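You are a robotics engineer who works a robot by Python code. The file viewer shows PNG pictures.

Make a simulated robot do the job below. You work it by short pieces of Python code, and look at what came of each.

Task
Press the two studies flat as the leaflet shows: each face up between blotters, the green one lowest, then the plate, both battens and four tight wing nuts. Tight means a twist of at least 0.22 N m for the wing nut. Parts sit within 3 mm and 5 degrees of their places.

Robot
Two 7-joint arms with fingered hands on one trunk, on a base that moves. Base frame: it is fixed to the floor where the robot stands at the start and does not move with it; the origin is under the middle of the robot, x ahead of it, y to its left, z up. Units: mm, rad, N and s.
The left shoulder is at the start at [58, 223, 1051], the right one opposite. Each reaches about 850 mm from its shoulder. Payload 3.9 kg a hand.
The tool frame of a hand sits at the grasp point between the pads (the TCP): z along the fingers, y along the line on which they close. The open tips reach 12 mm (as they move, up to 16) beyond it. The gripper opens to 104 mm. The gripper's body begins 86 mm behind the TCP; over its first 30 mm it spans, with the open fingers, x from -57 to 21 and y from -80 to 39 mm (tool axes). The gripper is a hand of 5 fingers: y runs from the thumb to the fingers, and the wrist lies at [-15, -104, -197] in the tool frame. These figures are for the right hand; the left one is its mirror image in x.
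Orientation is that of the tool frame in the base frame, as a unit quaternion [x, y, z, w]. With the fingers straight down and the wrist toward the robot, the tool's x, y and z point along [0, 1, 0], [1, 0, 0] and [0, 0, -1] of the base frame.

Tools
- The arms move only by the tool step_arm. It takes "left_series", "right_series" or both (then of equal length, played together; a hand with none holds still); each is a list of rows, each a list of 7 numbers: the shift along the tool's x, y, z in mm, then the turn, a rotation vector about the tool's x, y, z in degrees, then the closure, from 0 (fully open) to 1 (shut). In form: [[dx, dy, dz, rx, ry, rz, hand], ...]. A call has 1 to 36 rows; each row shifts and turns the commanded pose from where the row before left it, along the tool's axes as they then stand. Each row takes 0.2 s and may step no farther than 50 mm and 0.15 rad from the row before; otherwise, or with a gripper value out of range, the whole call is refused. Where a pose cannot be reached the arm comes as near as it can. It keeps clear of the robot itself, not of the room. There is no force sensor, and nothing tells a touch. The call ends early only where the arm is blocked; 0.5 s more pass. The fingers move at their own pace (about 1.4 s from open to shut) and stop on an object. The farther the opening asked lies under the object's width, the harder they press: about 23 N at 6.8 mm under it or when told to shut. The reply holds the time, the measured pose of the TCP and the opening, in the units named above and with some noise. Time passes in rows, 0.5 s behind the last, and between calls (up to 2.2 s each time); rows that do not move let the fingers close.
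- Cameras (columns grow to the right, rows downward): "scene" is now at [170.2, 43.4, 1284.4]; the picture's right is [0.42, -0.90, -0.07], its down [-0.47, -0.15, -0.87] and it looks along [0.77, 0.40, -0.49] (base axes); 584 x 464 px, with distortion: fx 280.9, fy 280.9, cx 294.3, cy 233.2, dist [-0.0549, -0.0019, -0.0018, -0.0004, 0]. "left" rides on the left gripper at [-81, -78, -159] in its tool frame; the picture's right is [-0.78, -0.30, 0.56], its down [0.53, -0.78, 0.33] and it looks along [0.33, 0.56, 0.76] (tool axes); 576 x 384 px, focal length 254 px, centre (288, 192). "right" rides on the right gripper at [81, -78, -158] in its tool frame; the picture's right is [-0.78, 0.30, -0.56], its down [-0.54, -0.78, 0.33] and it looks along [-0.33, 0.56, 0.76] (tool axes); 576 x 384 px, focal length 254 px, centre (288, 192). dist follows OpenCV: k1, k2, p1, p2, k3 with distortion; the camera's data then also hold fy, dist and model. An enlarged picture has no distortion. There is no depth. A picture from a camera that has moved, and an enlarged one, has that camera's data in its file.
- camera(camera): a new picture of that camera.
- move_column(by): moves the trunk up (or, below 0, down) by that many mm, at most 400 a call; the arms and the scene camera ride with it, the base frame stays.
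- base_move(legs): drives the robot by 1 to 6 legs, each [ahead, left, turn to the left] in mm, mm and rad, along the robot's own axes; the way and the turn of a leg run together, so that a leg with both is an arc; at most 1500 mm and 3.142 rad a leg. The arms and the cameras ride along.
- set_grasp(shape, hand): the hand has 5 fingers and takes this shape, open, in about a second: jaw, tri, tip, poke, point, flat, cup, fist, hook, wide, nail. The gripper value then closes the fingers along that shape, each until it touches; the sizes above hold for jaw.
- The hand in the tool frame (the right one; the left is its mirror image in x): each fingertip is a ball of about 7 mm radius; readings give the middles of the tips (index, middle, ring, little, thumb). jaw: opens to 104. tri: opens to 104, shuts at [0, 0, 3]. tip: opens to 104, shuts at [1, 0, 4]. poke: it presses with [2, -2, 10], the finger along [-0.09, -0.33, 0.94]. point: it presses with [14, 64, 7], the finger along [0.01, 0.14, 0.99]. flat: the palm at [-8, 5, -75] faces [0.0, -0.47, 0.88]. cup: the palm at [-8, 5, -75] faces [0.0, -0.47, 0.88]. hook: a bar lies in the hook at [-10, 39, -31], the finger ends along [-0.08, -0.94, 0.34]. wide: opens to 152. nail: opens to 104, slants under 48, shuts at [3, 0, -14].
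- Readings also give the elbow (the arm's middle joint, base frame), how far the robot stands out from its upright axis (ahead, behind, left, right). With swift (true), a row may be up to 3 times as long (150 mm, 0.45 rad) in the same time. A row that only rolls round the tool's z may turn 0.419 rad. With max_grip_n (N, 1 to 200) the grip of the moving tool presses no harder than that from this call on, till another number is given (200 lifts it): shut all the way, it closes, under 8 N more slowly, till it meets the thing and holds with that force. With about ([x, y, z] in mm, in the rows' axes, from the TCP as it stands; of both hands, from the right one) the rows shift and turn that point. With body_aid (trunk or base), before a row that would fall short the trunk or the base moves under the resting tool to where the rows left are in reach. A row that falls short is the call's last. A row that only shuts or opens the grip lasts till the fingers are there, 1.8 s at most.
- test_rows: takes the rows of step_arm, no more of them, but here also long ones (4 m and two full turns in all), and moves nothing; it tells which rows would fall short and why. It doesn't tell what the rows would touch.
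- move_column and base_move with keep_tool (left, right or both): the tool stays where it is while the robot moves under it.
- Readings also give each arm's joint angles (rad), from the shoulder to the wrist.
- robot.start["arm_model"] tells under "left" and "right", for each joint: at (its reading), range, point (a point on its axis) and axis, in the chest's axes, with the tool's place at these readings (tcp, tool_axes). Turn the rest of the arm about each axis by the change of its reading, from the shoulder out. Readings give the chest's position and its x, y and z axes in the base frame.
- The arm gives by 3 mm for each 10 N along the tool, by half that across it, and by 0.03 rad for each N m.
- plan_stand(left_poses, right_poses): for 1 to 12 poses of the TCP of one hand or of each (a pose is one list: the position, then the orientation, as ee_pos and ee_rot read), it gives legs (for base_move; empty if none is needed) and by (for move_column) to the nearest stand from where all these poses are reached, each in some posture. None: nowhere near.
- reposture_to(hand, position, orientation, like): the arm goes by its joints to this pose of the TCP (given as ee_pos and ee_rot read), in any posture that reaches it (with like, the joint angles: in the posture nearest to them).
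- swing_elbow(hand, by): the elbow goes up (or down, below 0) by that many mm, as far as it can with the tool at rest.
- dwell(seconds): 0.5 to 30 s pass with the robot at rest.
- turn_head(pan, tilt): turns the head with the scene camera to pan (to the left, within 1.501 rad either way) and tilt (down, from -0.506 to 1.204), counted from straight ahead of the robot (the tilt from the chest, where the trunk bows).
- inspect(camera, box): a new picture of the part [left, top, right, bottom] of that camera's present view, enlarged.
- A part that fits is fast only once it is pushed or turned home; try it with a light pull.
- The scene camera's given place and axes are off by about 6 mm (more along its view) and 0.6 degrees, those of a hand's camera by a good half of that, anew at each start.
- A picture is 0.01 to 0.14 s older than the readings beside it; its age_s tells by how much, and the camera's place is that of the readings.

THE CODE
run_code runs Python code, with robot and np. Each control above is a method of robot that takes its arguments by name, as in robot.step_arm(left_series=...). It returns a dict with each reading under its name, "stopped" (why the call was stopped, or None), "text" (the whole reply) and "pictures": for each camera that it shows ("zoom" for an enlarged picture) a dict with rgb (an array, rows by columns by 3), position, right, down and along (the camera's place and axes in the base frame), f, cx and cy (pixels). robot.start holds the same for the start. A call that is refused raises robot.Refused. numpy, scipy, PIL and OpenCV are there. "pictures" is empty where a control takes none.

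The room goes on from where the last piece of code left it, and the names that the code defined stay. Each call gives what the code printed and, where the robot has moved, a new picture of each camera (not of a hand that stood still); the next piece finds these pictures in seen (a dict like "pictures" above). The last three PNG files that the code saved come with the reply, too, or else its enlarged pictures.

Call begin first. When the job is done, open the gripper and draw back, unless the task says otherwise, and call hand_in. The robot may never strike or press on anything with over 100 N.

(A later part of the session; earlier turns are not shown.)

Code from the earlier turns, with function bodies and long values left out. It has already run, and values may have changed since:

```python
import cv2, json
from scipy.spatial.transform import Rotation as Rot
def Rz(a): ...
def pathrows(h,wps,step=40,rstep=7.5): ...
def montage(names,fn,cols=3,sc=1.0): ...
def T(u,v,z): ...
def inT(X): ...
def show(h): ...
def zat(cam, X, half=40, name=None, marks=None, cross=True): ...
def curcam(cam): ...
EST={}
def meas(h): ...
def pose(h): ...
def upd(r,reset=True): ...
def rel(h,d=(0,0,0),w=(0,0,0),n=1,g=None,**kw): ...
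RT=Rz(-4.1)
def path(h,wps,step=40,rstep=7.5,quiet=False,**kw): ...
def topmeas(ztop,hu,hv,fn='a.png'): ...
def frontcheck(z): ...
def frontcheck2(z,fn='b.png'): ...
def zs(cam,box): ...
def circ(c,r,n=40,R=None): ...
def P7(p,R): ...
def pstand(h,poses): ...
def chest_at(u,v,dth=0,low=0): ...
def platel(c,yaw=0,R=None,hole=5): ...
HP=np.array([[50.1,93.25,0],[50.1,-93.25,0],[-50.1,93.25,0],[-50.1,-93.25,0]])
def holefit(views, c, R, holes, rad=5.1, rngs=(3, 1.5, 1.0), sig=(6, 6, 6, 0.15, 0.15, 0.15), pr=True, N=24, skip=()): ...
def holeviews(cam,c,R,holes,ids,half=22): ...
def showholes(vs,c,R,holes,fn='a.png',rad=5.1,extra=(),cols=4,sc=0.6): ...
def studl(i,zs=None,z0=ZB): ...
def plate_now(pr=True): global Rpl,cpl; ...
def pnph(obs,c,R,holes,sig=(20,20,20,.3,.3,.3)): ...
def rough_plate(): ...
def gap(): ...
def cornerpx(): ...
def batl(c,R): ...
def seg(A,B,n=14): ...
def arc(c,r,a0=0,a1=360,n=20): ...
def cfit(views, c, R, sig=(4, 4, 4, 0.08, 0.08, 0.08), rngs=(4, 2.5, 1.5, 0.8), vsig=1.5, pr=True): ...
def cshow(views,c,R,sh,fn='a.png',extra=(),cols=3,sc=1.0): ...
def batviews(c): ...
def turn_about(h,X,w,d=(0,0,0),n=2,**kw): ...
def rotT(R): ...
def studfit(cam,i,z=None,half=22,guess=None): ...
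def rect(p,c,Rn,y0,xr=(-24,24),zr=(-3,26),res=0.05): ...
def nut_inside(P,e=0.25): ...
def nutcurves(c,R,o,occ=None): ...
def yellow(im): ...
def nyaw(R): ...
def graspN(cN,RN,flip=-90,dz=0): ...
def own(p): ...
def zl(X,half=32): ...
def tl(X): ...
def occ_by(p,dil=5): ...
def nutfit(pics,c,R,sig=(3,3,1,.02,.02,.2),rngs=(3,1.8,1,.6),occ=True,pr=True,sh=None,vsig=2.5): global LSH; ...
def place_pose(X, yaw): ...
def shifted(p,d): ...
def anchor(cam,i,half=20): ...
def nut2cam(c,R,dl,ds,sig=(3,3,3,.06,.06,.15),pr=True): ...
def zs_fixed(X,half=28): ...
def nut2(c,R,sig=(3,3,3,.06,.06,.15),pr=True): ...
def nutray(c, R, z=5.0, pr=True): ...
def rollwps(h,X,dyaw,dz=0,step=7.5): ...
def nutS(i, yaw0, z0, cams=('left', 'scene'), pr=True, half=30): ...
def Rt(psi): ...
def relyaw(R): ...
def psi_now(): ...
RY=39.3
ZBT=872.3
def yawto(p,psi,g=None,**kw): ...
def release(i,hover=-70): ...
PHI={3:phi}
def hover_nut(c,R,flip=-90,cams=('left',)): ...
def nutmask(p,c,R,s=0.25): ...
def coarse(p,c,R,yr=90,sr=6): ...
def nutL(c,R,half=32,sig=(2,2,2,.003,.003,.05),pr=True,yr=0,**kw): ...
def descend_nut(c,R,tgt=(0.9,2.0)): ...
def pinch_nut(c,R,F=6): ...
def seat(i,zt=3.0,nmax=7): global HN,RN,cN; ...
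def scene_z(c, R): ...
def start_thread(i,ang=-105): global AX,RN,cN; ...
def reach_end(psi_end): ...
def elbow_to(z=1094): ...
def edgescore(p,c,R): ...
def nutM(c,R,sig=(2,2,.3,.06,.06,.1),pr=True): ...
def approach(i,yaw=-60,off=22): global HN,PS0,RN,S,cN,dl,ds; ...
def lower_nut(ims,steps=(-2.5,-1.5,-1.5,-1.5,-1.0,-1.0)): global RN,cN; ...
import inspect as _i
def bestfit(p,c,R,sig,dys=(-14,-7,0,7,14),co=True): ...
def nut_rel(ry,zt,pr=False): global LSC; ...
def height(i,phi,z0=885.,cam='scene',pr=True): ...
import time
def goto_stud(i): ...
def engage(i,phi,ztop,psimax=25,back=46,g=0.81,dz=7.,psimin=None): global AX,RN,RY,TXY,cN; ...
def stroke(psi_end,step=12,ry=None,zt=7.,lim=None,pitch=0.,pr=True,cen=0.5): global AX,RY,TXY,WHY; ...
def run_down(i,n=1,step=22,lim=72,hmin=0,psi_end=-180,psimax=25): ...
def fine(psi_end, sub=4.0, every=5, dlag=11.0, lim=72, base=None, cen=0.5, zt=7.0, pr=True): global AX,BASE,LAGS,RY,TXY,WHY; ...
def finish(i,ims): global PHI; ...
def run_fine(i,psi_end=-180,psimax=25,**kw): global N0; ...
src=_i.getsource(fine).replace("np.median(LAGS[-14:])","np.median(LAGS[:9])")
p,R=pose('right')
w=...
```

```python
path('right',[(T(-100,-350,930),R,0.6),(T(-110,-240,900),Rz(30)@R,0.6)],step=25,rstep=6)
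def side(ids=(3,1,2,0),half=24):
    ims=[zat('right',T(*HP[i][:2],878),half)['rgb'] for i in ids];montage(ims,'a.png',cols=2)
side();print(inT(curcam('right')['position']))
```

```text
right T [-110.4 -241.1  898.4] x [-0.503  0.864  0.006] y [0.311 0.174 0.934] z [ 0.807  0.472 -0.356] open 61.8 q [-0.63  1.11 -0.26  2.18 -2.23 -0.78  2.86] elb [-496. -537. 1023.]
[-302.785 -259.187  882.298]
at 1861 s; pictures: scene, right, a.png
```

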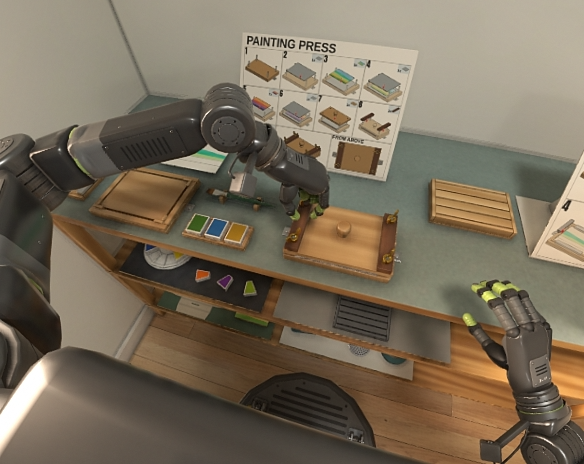

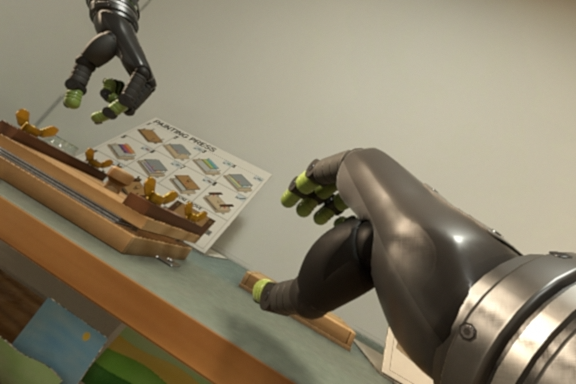

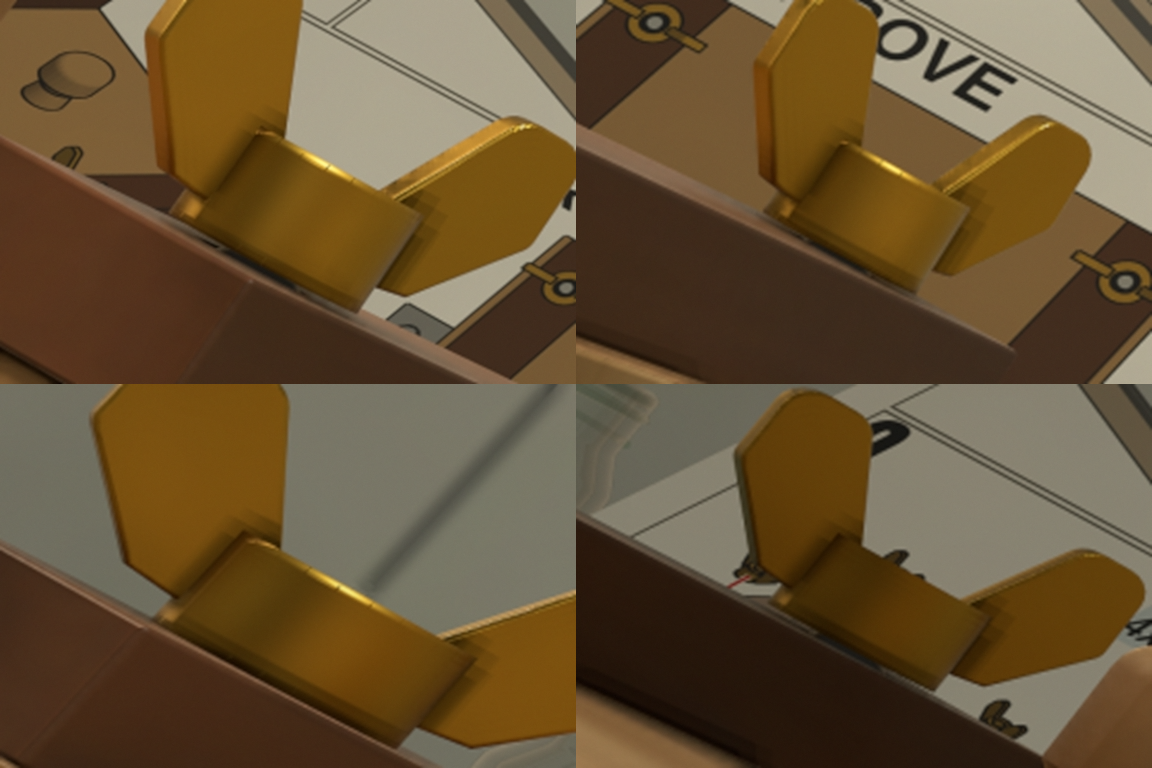

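```python
rel('right',(0,0,-9),n=2)
def sideim(i,half=14,sc=20,z=875):
    X=T(*HP[i][:2],z);p=zat('right',X,half*1.5);o=p['position'];d=X-o;d[2]=0;d/=np.linalg.norm(d);e=np.array([d[1],-d[0],0])
    a,b=np.meshgrid((np.arange(2*half*sc)-half*sc)/sc,(7*sc-np.arange(14*sc))/sc)
    P=X+a[...,None]*e+b[...,None]*np.array([0,0,1.]);D=P-o;w=D@p['along']
    u=p['cx']+p['f']*(D@p['right'])/w;v=p['cy']+p['f']*(D@p['down'])/w
    im=cv2.remap(p['rgb'],u.astype(np.float32),v.astype(np.float32),cv2.INTER_CUBIC)
    im=(255*(im/255.)**0.7).astype(np.uint8)
    for k in range(14): im[k*sc,:8]=255
    return im
def side(ids=(3,1,2,0)): montage([sideim(i) for i in ids],'a.png',cols=2)
side();print(inT(curcam('right')['position']))
```

```text
[-302.865 -259.348  873.604]
at 1861 s; pictures: scene, right, a.png
```

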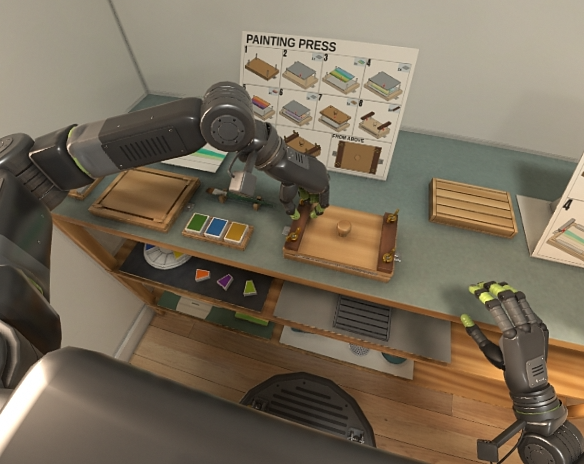

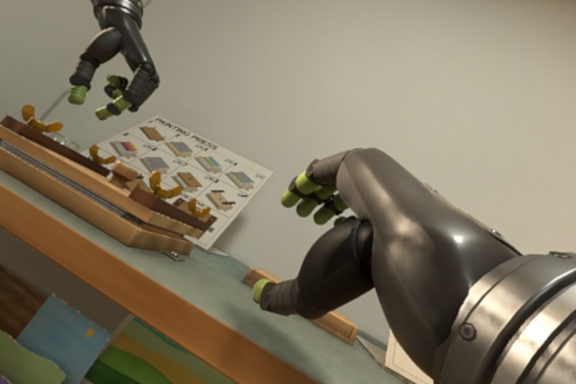

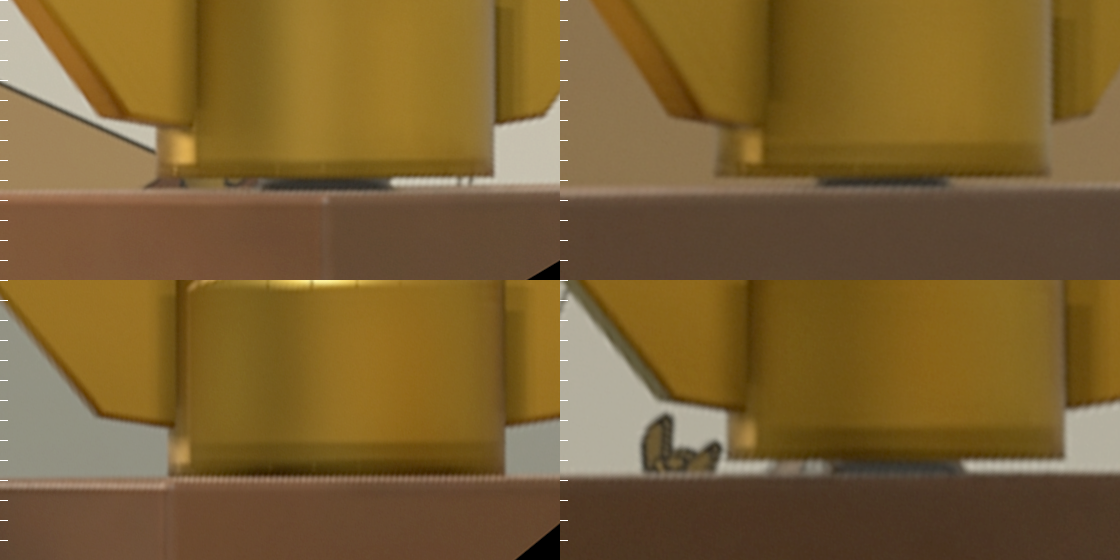

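```python
rel('right',(-20,0,70),n=3)
im=goto_stud(0);ims=run_fine(0,sub=5,every=5)
```

```text
base [706.5, 592.3, -0.071] chest [693.6, 595.2, 1146.0]
T stand [-409.3  -34.     0. ]
stud 0 hub top over batten 10.82 side 0.32 yaw -28.1
engage fit score 26 off [ 1.3 -0.9 -0. ] dyaw -1.0
engaged at psi 17 rel 45.1 nut in tool [ 0.1 -0.8  7. ] DEV [-0.4 -0.  -0.7]
psi -8 rel 63.5 nut 145.5 xy(-0.4,-1.0) sc 29 idx [ 0.3 17.1  4.3] th [ -1.  -18.7   3.1] lag 3 1 3 -2 5 dev [-0.4  1.1 -0.2]
psi -33 rel 57.5 nut 114.5 xy(-0.2,-2.5) sc 16 idx [-0.1 15.   4.4] th [-1.8 -9.9  1.8] lag 5 2 -1 0 -1 dev [ 0.  -1.2  2.1]
STOP: fit base 1.9
at 1877 s; pictures: scene, right, left, a.png
```

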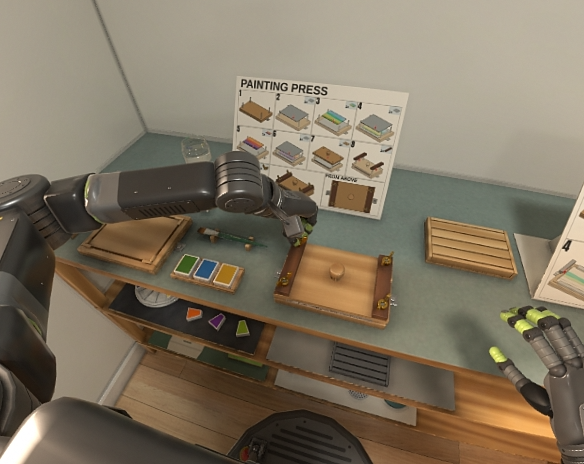

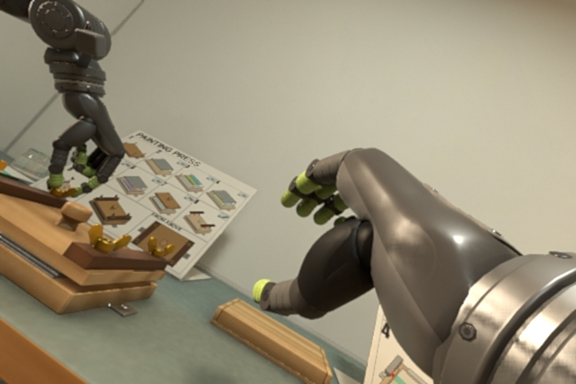

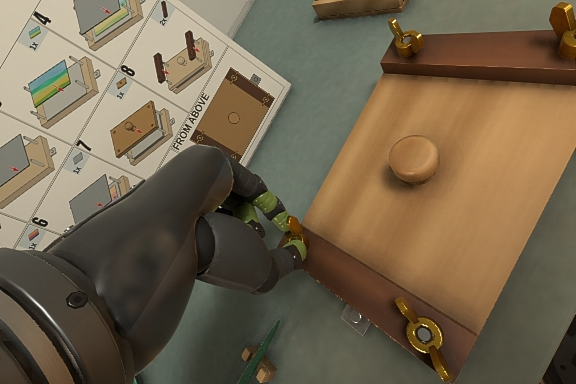

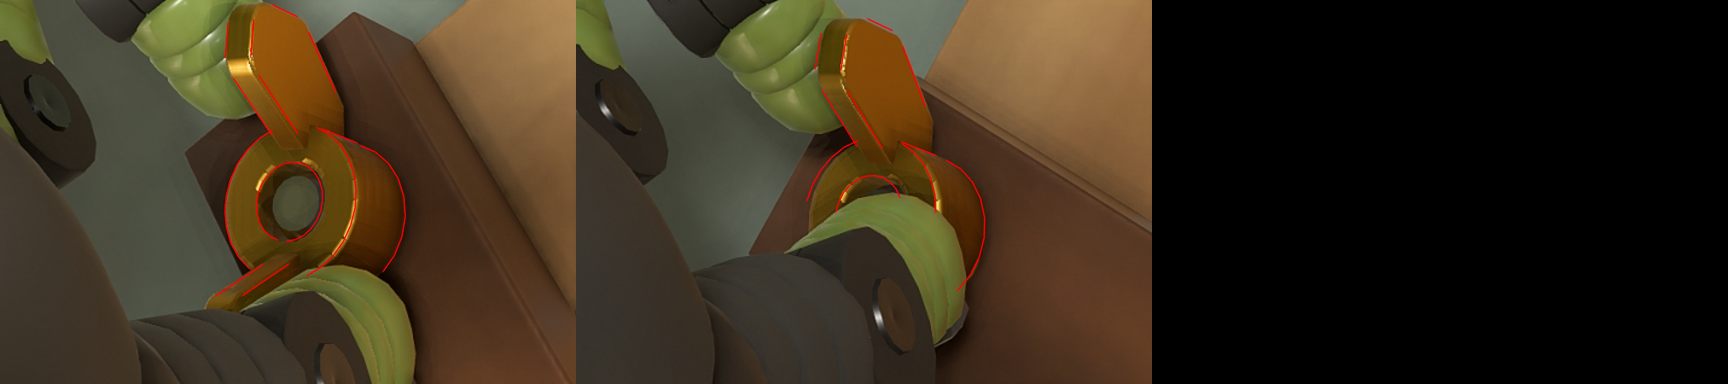

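```python
src=src.replace("if LSC<16:","if LSC<16 and ft[4][1]<-13.5:");exec(src)
ims=fine(-180,sub=5,every=5,base=2.)
if WHY=='end': finish(0,ims)
```

```text
psi -58 rel 59.6 nut 91.6 xy(-0.2,-3.2) sc 19 idx [-0.1 15.5  4.1] th [ -2.  -12.2   2.3] lag 3 3 3 6 -4 dev [-0.7 -0.3  1.7]
psi -83 rel 61.9 nut 68.9 xy(0.3,-1.1) sc 30 idx [ 0.6 17.5  4.2] th [  0.1 -18.2   3.1] lag 1 7 -0 3 2 dev [-0.8  0.4  0.9]
psi -108 rel 60.6 nut 42.6 xy(0.4,-2.6) sc 29 idx [-0.4 17.3  4. ] th [  0.1 -18.2   3.1] lag -1 0 1 -2 4 dev [-1.8 -1.   0.5]
psi -133 rel 64.4 nut 21.3 xy(-1.0,-2.3) sc 27 idx [-0.4 17.3  4. ] th [ -0.2 -17.8   3.4] lag 3 3 -1 -3 2 dev [-1.7 -0.7  0.1]
psi -158 rel 62.8 nut -5.3 xy(-1.2,-2.4) sc 31 idx [ 0.9 16.9  4.4] th [ -0.4 -18.1   3.3] lag 5 7 -2 2 -1 dev [-1.  -0.4  1.3]
psi -180 rel 62.5 nut -27.5 xy(-0.6,-2.2) sc 28 idx [-0.4 17.2  4.5] th [ -0.2 -18.1   3.2] lag 2 -3 1 3 -1 dev [-0.1 -0.3 -0.7]
stud 0 hub top over batten 10.28 side 0.30 yaw -28.2
TURN 0 1316
at 1902 s; pictures: scene, left, a.png
```

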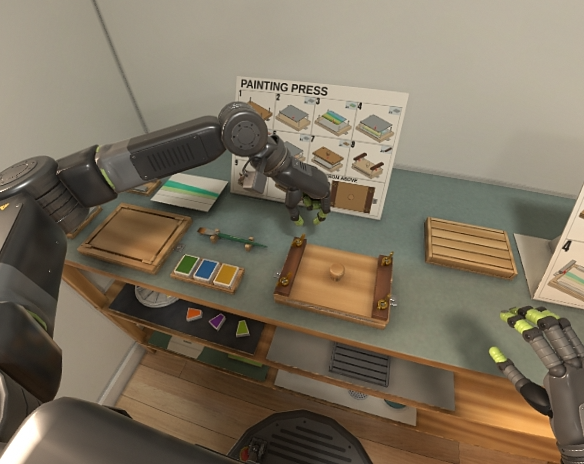

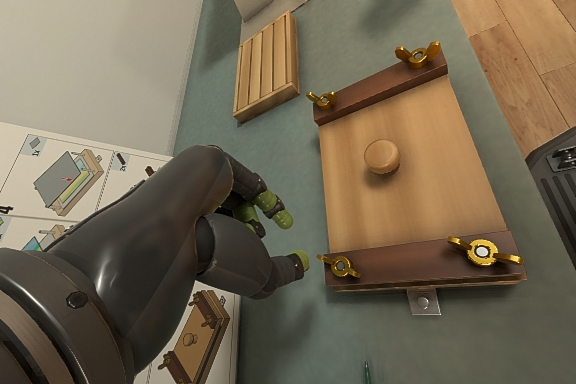

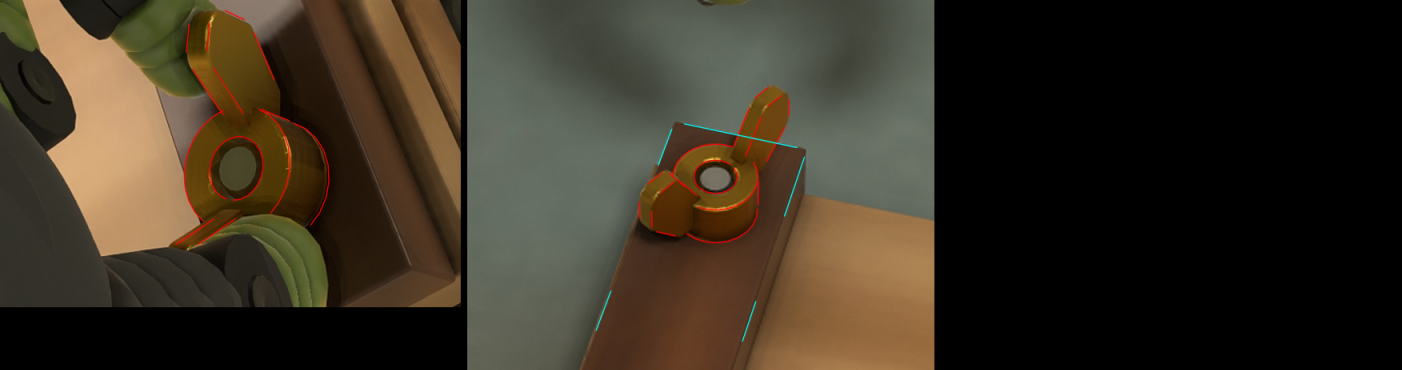

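```python
im=goto_stud(1);ims=run_fine(1,sub=4,every=5)
```

```text
base [690.2, 420.8, -0.07] chest [677.2, 419.4, 1147.3]
T stand [-413.3 -206.2    0. ]
stud 1 hub top over batten 11.39 side 0.33 yaw -28.8
engage fit score 27 off [0.4 1.4 0.1] dyaw -0.1
engaged at psi 17 rel 44.0 nut in tool [-1.9 -0.8  6.9] DEV [ 0.1 -0.9 -1.1]
psi -3 rel 63.9 nut 151.0 xy(-1.8,-0.4) sc 28 idx [ 0.4 17.2  4.5] th [ -1.4 -19.2   2.4] lag 9 7 7 2 7 dev [ 0.5 -0.1 -0.1]
psi -23 rel 61.9 nut 129.0 xy(-0.1,-1.7) sc 28 idx [-0.2 15.7  3.7] th [  0.3 -17.9   2.5] lag 3 7 4 5 1 dev [ 0.4 -1.2  0.4]
psi -43 rel 62.7 nut 109.7 xy(-0.2,-0.4) sc 28 idx [ 0.  17.3  4.4] th [ -1.6 -17.5   2.9] lag 9 10 2 1 6 dev [ 1.2 -0.  -1.4]
psi -63 rel 62.5 nut 89.6 xy(0.3,-1.5) sc 29 idx [ 0.  17.3  4.4] th [ -0.1 -17.9   3.8] lag 3 -1 2 2 4 dev [ 0.8 -1.9  1.1]
psi -83 rel 62.7 nut 69.8 xy(0.5,-1.7) sc 31 idx [-0.1 16.5  3. ] th [  0.3 -18.1   3.4] lag 7 8 9 5 4 dev [-0.7 -0.7 -0.3]
psi -103 rel 64.5 nut 51.6 xy(-0.4,-0.1) sc 30 idx [-0.1 16.5  3. ] th [ -1.1 -16.9   3.2] lag 2 4 -0 5 2 dev [-1.1  0.6 -0.5]
psi -123 rel 63.6 nut 30.7 xy(-0.3,-0.4) sc 30 idx [-0.1 16.5  3. ] th [ -1.7 -17.4   3.2] lag 3 -0 4 5 10 dev [ 1.  -0.6 -1.8]
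psi -143 rel 63.9 nut 11.0 xy(0.2,-1.7) sc 27 idx [-0.1 17.3  4.3] th [ -1.  -17.8   2.9] lag 10 8 2 1 1 dev [ 0.1 -0.1 -1.1]
psi -163 rel 64.3 nut -8.6 xy(-0.6,-2.0) sc 28 idx [-0.1 17.3  4.3] th [ -1.  -17.8   2.9] lag 5 2 4 3 5 dev [-1.2 -0.3 -0.5]
psi -180 rel 65.7 nut -24.3 xy(-0.3,-1.7) sc 27 idx [-0.1 17.3  4.3] th [ -1.  -17.8   2.9] lag 2 4 3 2 5 dev [-0.9 -0.8 -1.9]
stud 1 hub top over batten 10.97 side 0.26 yaw -25.3
TURN 1 1318
at 1949 s; pictures: scene, right, left, a.png
```

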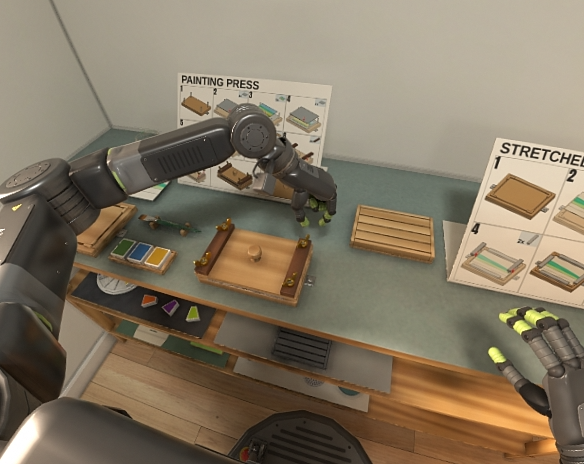

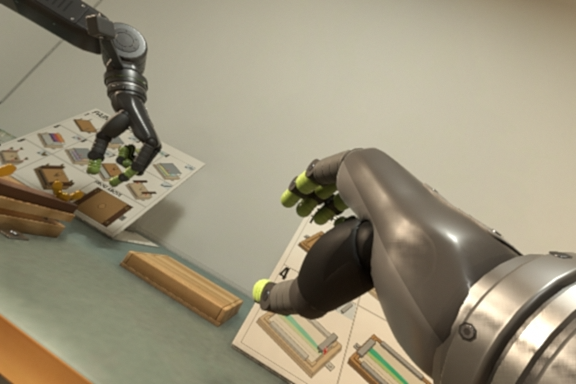

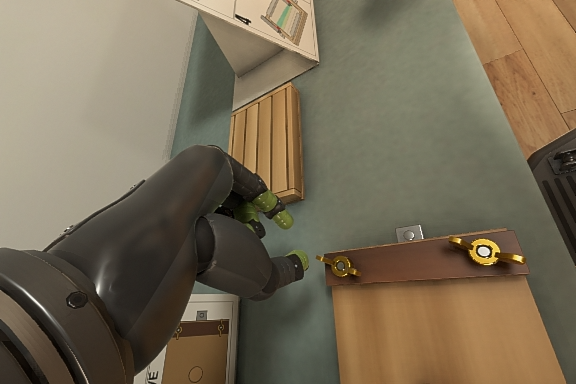

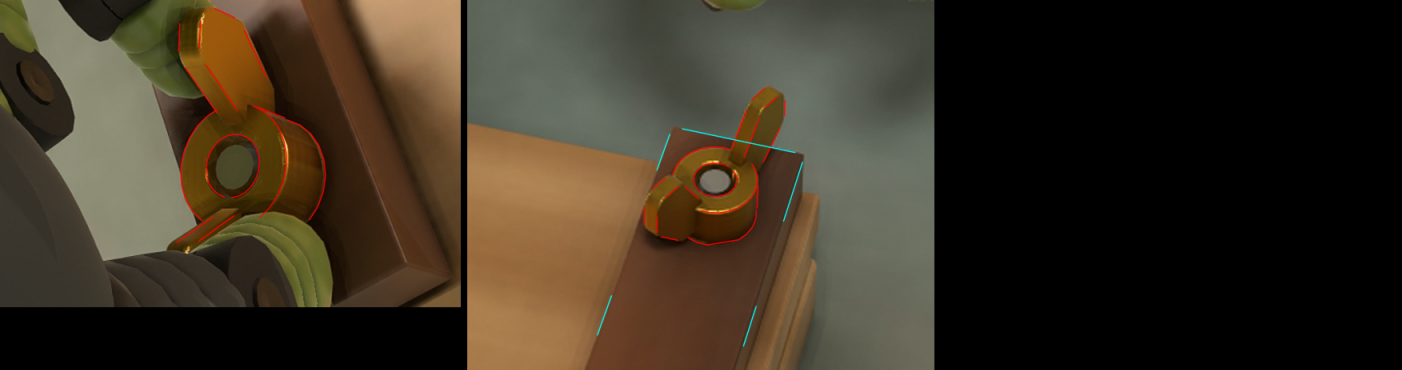

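```python
im=goto_stud(3);ims=run_fine(3,sub=4,every=5)
```

```text
base [666.0, 422.7, -0.075] chest [649.6, 420.9, 1148.2]
T stand [-437.6 -206.     0. ]
stud 3 hub top over batten 11.22 side 0.63 yaw -28.1
engage fit score 26 off [0.4 0.  0.1] dyaw 0.4
engaged at psi 18 rel 43.0 nut in tool [-0.9  0.4  6.9] DEV [ 0.3  0.7 -0.5]
psi -2 rel 62.8 nut 151.1 xy(-0.5,-0.3) sc 27 idx [-0.1 17.3  4.3] th [  0.7 -18.3   2.8] lag 3 5 1 3 8 dev [-0.3  0.5 -1. ]
psi -22 rel 60.3 nut 128.6 xy(0.0,-0.8) sc 27 idx [-0.1 16.1  3.7] th [ -0.4 -16.6   3.8] lag -0 4 3 5 11 dev [ 1.2  0.3 -1.6]
psi -42 rel 61.3 nut 109.6 xy(0.7,-0.2) sc 29 idx [-0.3 16.8  5.3] th [  0.2 -17.6   3.3] lag 4 5 5 1 2 dev [-0.6  0.4 -0.6]
psi -62 rel 62.9 nut 91.2 xy(-0.5,-2.3) sc 29 idx [-0.3 16.8  5.3] th [ -1.4 -17.6   2.9] lag 9 5 10 3 3 dev [ 0.6 -1.2 -1. ]
psi -82 rel 62.1 nut 70.4 xy(0.2,-1.4) sc 31 idx [-0.3 16.8  5.3] th [ -1.  -18.1   3. ] lag -1 6 2 5 3 dev [-1.  -0.6 -0.7]
psi -102 rel 62.4 nut 50.7 xy(-0.5,-1.0) sc 32 idx [-0.3 16.8  5.3] th [ -1.  -18.1   3. ] lag 3 0 4 6 7 dev [ 0.3 -0.5 -0.2]
psi -122 rel 63.3 nut 31.6 xy(-0.4,-2.1) sc 30 idx [-0.3 16.8  5.3] th [ -0.3 -17.9   3.6] lag 6 5 7 8 7 dev [-0.6 -1.2  0.7]
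psi -142 rel 63.2 nut 11.5 xy(-0.0,-1.1) sc 30 idx [-0.3 16.8  5.3] th [  0.2 -18.7   2.6] lag 5 0 0 4 5 dev [ 0.5 -0.6 -0.4]
psi -162 rel 63.6 nut -8.1 xy(-0.2,-2.6) sc 30 idx [-0.3 16.8  5.3] th [ -1.6 -17.8   1.8] lag 4 2 9 6 6 dev [-1.8 -0.3  0. ]
psi -180 rel 62.2 nut -27.8 xy(0.1,-2.0) sc 30 idx [-0.3 16.8  5.3] th [  0.3 -18.6   2.9] lag 3 5 4 3 9 dev [-1.7 -0.1 -0.4]
stud 3 hub top over batten 10.57 side 0.61 yaw -27.3
TURN 3 1317
at 1998 s; pictures: scene, right, left, a.png
```

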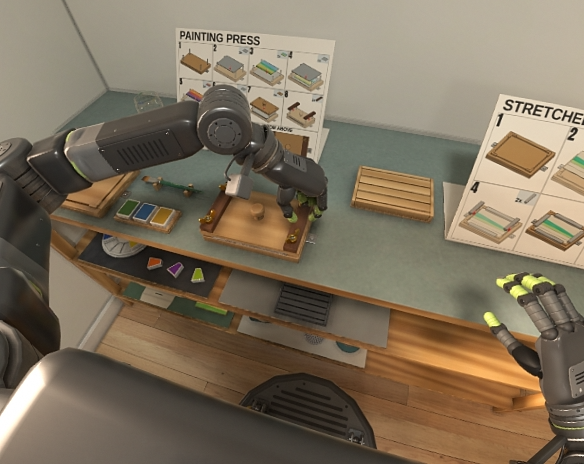

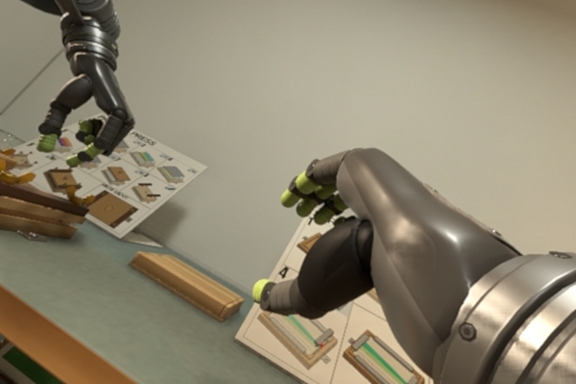

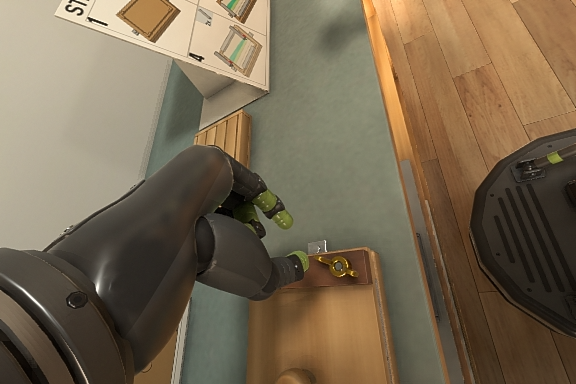

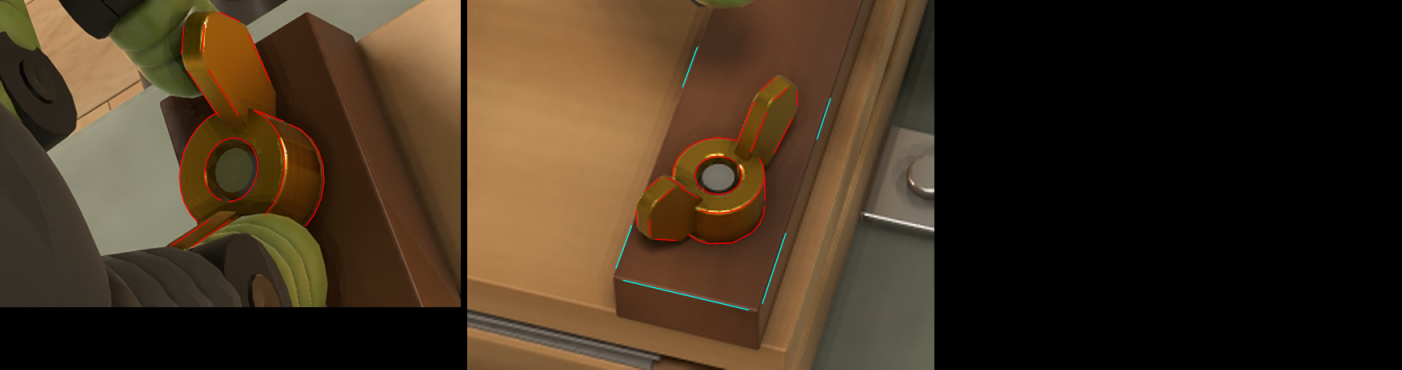

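```python
t0=time.time();A=[];Q=[]
for k in range(10):
    r=robot.dwell(seconds=0.5);upd(r,False);p,R=meas('left');A.append(np.r_[inT(p),Rot.from_matrix(R@pose('left')[1].T).as_rotvec()*1000]);Q.append(r['left_joint angles'])
A=np.array(A);Q=np.array(Q);print(A.round(1));print(A.std(0).round(2));print(Q.std(0)*1000,time.time()-t0)
C=[]
for k in range(6):
    r=robot.camera(camera='left');p=r['pictures']['left'];C.append(np.r_[p['position'],np.array(p['right'])*1000]);print([k for k in r.keys()][:6] if k==0 else '',end='')
print(np.array(C).round(1))
```

```text
[[ -31.2 -108.8  933.4    0.     0.     0. ]
 [ -31.2 -108.8  933.4    2.     0.3   -0. ]
 [ -31.2 -108.8  933.4    4.     0.6   -2.3]
 [ -31.2 -108.8  933.4    4.     0.6   -2.3]
 [ -31.2 -108.8  933.4    4.     0.6   -2.3]
 [ -31.2 -108.8  933.4    4.     0.6   -2.3]
 [ -31.2 -108.8  933.4    4.     0.6   -2.3]
 [ -31.2 -108.8  933.4    4.     0.6   -2.3]
 [ -31.2 -108.8  933.4    4.     0.6   -2.3]
 [ -31.2 -108.8  933.4    4.     0.6   -2.3]]
[0.   0.   0.   1.27 0.18 0.9 ]
[0.  0.  0.  0.  0.6 0.  0. ] 7.159571409225464
['stopped', 'text', 'taken', 'pictures'][[ 978.   543.3 1092.7 -827.2   71.7 -557.4]
 [ 978.   543.3 1092.7 -827.2   71.7 -557.4]
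 [ 978.   543.3 1092.7 -827.2   71.7 -557.4]
 [ 978.   543.3 1092.7 -827.2   71.7 -557.4]
 [ 978.   543.3 1092.7 -827.2   71.7 -557.4]
 [ 978.   543.3 1092.7 -827.2   71.7 -557.4]]
at 2003 s; pictures: scene
```

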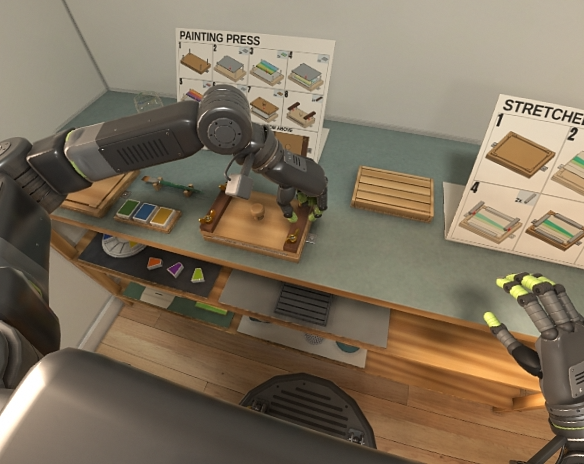

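```python
i=3
engage(i,PHI[i],ZBT+10.6);N0=psi_now()+90+RY
ims=fine(psi_now()-90,sub=3,every=3,dlag=11)
montage(ims[-3:],'a.png',cols=3)
```

```text
engage fit score 25 off [0.1 0.2 0. ] dyaw 0.3
engaged at psi 19 rel 43.0 nut in tool [-2.  1.  7.] DEV [-2.1 -1.  -0.1]
psi 10 rel 52.6 nut 152.6 xy(-0.7,0.2) sc 26 idx [ 0.4 17.2  4. ] th [  0.3 -18.6   2.9] lag 6 10 9 dev [ 0.2 -1.1  1.5]
psi 1 rel 60.9 nut 152.0 xy(-0.9,0.1) sc 27 idx [ 0.4 17.2  4. ] th [  0.3 -18.6   2.9] lag 6 6 5 dev [-1.  -0.2  0.2]
psi -8 rel 62.5 nut 144.6 xy(-1.3,-1.2) sc 30 idx [-0.4 15.9  4.2] th [  0.2 -18.2   3.4] lag 9 7 7 dev [-1.1  0.1  0.3]
psi -17 rel 62.0 nut 135.0 xy(-0.4,-0.8) sc 31 idx [ 0.  16.4  3.6] th [  0.2 -18.2   3.4] lag 7 8 7 dev [-0.6  0.5  0.8]
psi -26 rel 63.6 nut 127.7 xy(-1.1,-1.4) sc 29 idx [ 0.  16.4  3.6] th [ -0.5 -18.2   2. ] lag 11 4 8 dev [-1.5  0.2  0.6]
psi -35 rel 62.6 nut 117.6 xy(-0.1,-1.1) sc 28 idx [ 0.6 16.8  3.6] th [ -1.3 -18.7   2.6] lag 7 8 8 dev [1.2 0.4 1.2]
psi -44 rel 63.0 nut 109.1 xy(-0.2,-2.0) sc 28 idx [ 0.6 16.8  3.6] th [  0.2 -18.2   3.2] lag 8 8 10 dev [ 1.2 -0.2  1. ]
psi -53 rel 62.6 nut 99.7 xy(-0.1,-1.6) sc 28 idx [ 0.6 16.8  3.6] th [  0.2 -18.2   3.2] lag 9 9 7 dev [ 1.6 -0.   0.1]
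psi -62 rel 64.3 nut 92.4 xy(-0.8,-0.4) sc 29 idx [-0.2 18.1  3.8] th [  0.2 -18.2   3.2] lag 7 10 11 dev [-0.5  1.   1.3]
psi -71 rel 63.9 nut 82.9 xy(-0.8,-0.8) sc 32 idx [-0.7 17.1  3.8] th [ -0.4 -17.6   3.1] lag 10 6 11 dev [1.  0.7 0.6]
at 2025 s; pictures: scene, left, a.png
```

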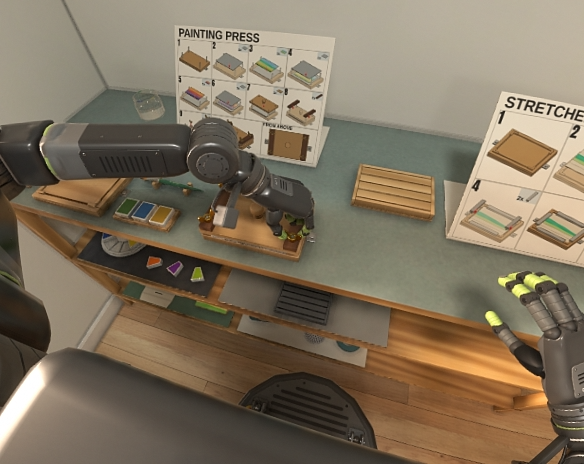

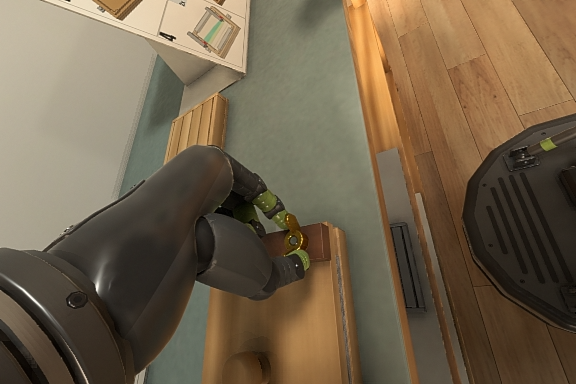

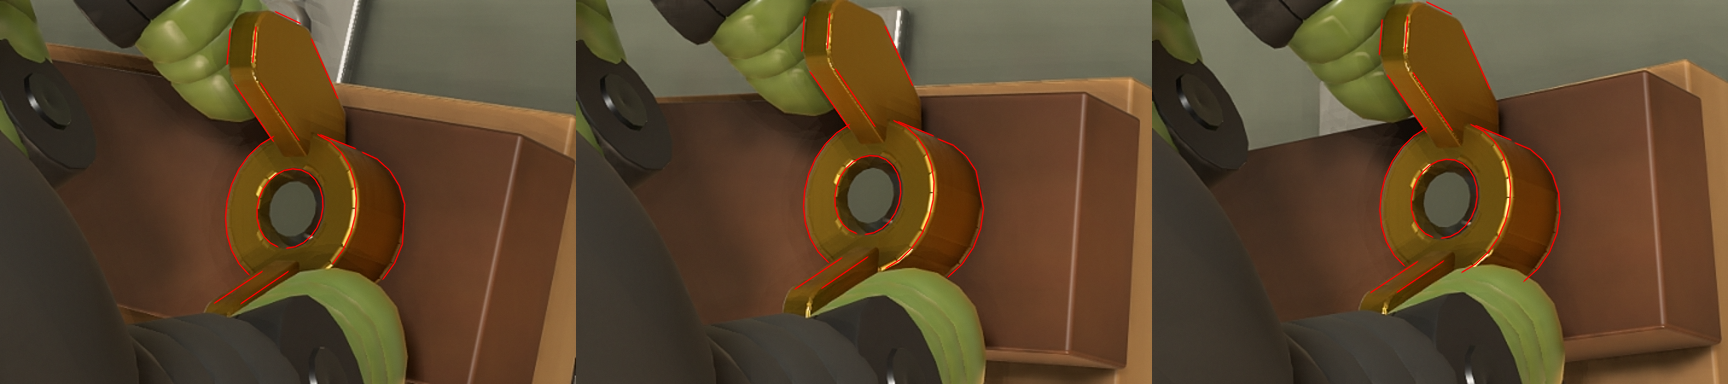

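```python
ims=fine(reach_end(-180),sub=3,every=4,dlag=11,base=7.3)
montage(ims[-3:],'a.png',cols=3)
```

```text
psi -83 rel 63.6 nut 70.7 xy(-0.5,-1.7) sc 29 idx [-0.4 17.1  3.2] th [ -0.2 -17.5   2.4] lag 4 6 10 12 dev [-0.7  0.8  1.3]
psi -95 rel 64.0 nut 59.1 xy(-0.1,-1.1) sc 31 idx [-0.5 16.9  4.1] th [ -0.2 -17.5   2.4] lag 2 7 9 7 dev [-1.   1.1  0.8]
psi -107 rel 66.3 nut 49.4 xy(-1.5,-2.2) sc 30 idx [-0.5 16.9  4.1] th [ -0.7 -17.8   4.1] lag 8 10 9 3 dev [ 0.6 -0.1  2.3]
psi -119 rel 64.3 nut 35.4 xy(-0.3,-0.6) sc 32 idx [ 0.1 16.6  3.3] th [  0.3 -18.4   3.2] lag 8 12 6 7 dev [ 1.5 -0.1  0.7]
psi -131 rel 65.3 nut 24.4 xy(-0.7,-1.4) sc 29 idx [-0.5 16.2  4. ] th [  0.3 -18.4   3.2] lag 11 9 8 13 dev [1.7 1.  0.5]
psi -143 rel 65.6 nut 12.7 xy(-0.7,-2.0) sc 28 idx [-0.1 15.9  4.2] th [  0.3 -18.4   3.2] lag 8 11 14 10 dev [ 0.7 -0.6 -0.6]
psi -155 rel 65.9 nut 0.9 xy(-0.6,-1.7) sc 29 idx [ 0.6 16.4  3.8] th [  0.3 -18.4   3.2] lag 12 9 12 11 dev [ 0.1 -0.1 -0.5]
psi -167 rel 66.9 nut -10.1 xy(-0.9,-1.4) sc 28 idx [ 0.6 16.4  3.8] th [ -0.6 -17.9   2.7] lag 5 12 9 12 dev [ 1.9 -0.4 -0.4]
psi -179 rel 66.4 nut -22.5 xy(-0.5,-1.6) sc 28 idx [ 0.6 16.4  3.8] th [ -0.6 -17.9   2.7] lag 13 8 15 13 dev [ 1.9 -0.2 -0.3]
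psi -180 rel 67.2 nut -22.8 xy(-1.0,-1.9) sc 28 idx [-0.6 17.4  5.1] th [ -0.6 -17.9   2.7] lag 9 dev [ 1.4 -0.5  0.1]
at 2047 s; pictures: scene, left, a.png
```

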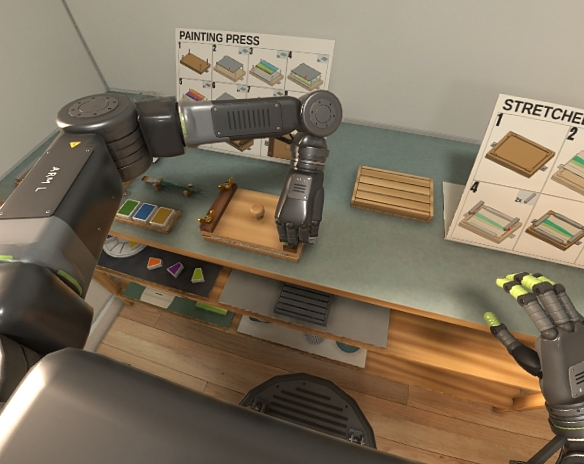

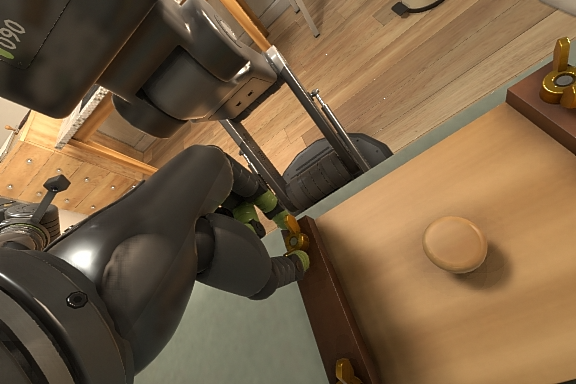

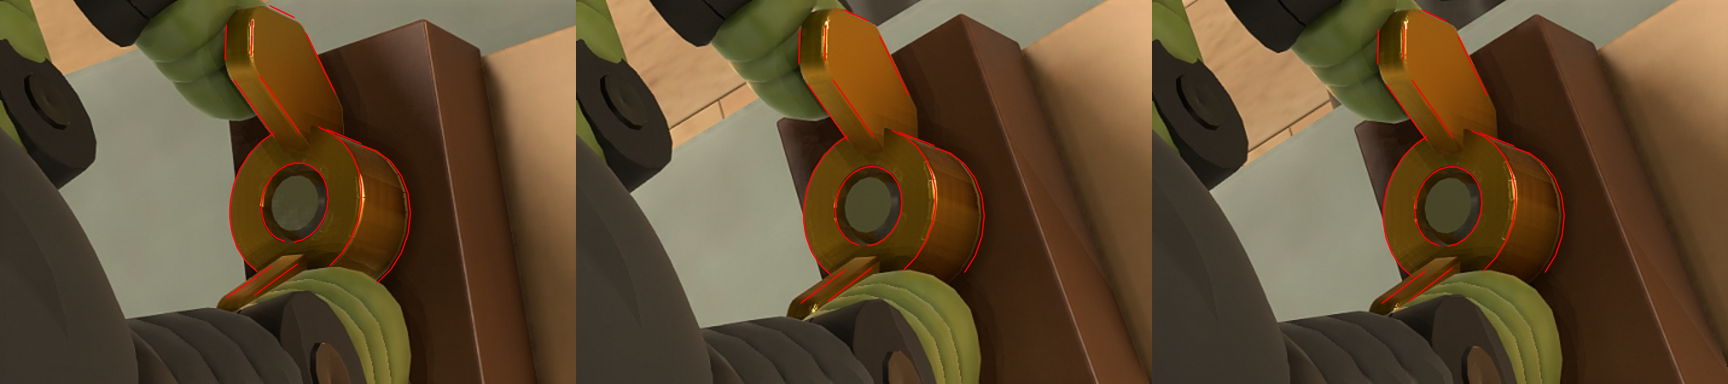

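```python
def release(i,hover=-70):
    phi=(psi_now()+90+RY+90)%180-90
    rel('left',(0,0,0),w=(0,0,min(32,RY-52)),n=4,k=0);rel('left',(0,0,28),n=2,k=0)
    yawto(T(*HP[i][:2],935)+RT@np.array([20,-17,0]),hover)
    return phi
finish(3,ims)
im=goto_stud(0);ims=run_fine(0,sub=4,every=4,lim=76)
```

```text
stud 3 hub top over batten 10.19 side 0.06 yaw -23.0
TURN 3 1492
base [703.1, 595.2, -0.078] chest [689.7, 594.6, 1146.9]
T stand [-412.9  -31.3    0. ]
stud 0 hub top over batten 10.44 side 0.05 yaw -28.2
engage fit score 28 off [ 0.3 -1.1  0. ] dyaw -1.0
engaged at psi 17 rel 44.9 nut in tool [-0.1 -0.2  7. ] DEV [ 0.1 -0.7 -1.7]
psi 1 rel 60.5 nut 151.3 xy(-0.8,-0.8) sc 30 idx [-0.4 16.8  2.9] th [ -0.1 -18.2   3. ] lag 0 3 2 0 dev [ 0.8  1.  -0.5]
psi -15 rel 62.4 nut 137.2 xy(-0.4,-0.9) sc 30 idx [-0.1 16.9  3.9] th [ -0.2 -17.9   3. ] lag 5 7 7 5 dev [0.6 1.  0.2]
psi -31 rel 61.0 nut 119.8 xy(-0.5,-1.9) sc 26 idx [-0.6 16.9  3.6] th [ -0.2 -16.5   2.7] lag 2 6 4 5 dev [1.2 0.6 0.6]
psi -47 rel 63.9 nut 106.8 xy(0.1,-2.7) sc 29 idx [-0.3 16.8  3.3] th [  0.2 -18.4   3.1] lag 3 7 4 7 dev [ 0.6 -0.7  1. ]
psi -63 rel 63.9 nut 90.8 xy(0.0,-2.7) sc 25 idx [-0.7 17.1  4.5] th [ -0.5 -18.4   3. ] lag 3 4 6 -0 dev [ 0.9 -1.1  1.1]
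psi -79 rel 64.8 nut 75.7 xy(0.1,-2.8) sc 27 idx [-0.7 17.1  4.5] th [ -0.5 -18.4   3. ] lag 2 5 5 6 dev [ 2.1 -1.8  1.1]
psi -95 rel 67.6 nut 62.4 xy(-0.6,-3.3) sc 26 idx [ 0.2 17.   4.2] th [  0.2 -17.1   3. ] lag 6 4 10 9 dev [ 1.  -2.6 -0.3]
psi -111 rel 66.7 nut 45.5 xy(-0.4,-3.5) sc 27 idx [ 0.2 17.   4.2] th [  0.2 -17.1   3. ] lag 1 2 9 -1 dev [ 1.2 -3.3  0.3]
psi -127 rel 66.4 nut 29.3 xy(-0.4,-3.9) sc 26 idx [ 0.2 17.   4.2] th [  0.2 -17.1   3. ] lag 5 11 5 7 dev [-0.4 -3.4  0.5]
psi -143 rel 66.7 nut 13.6 xy(-0.5,-3.4) sc 29 idx [ 0.2 17.   4.2] th [ -0.3 -18.2   2.8] lag 6 8 7 9 dev [ 0.4 -4.6  1.5]
STOP: hot base 3.4
at 2088 s; pictures: scene, right, left, a.png
```

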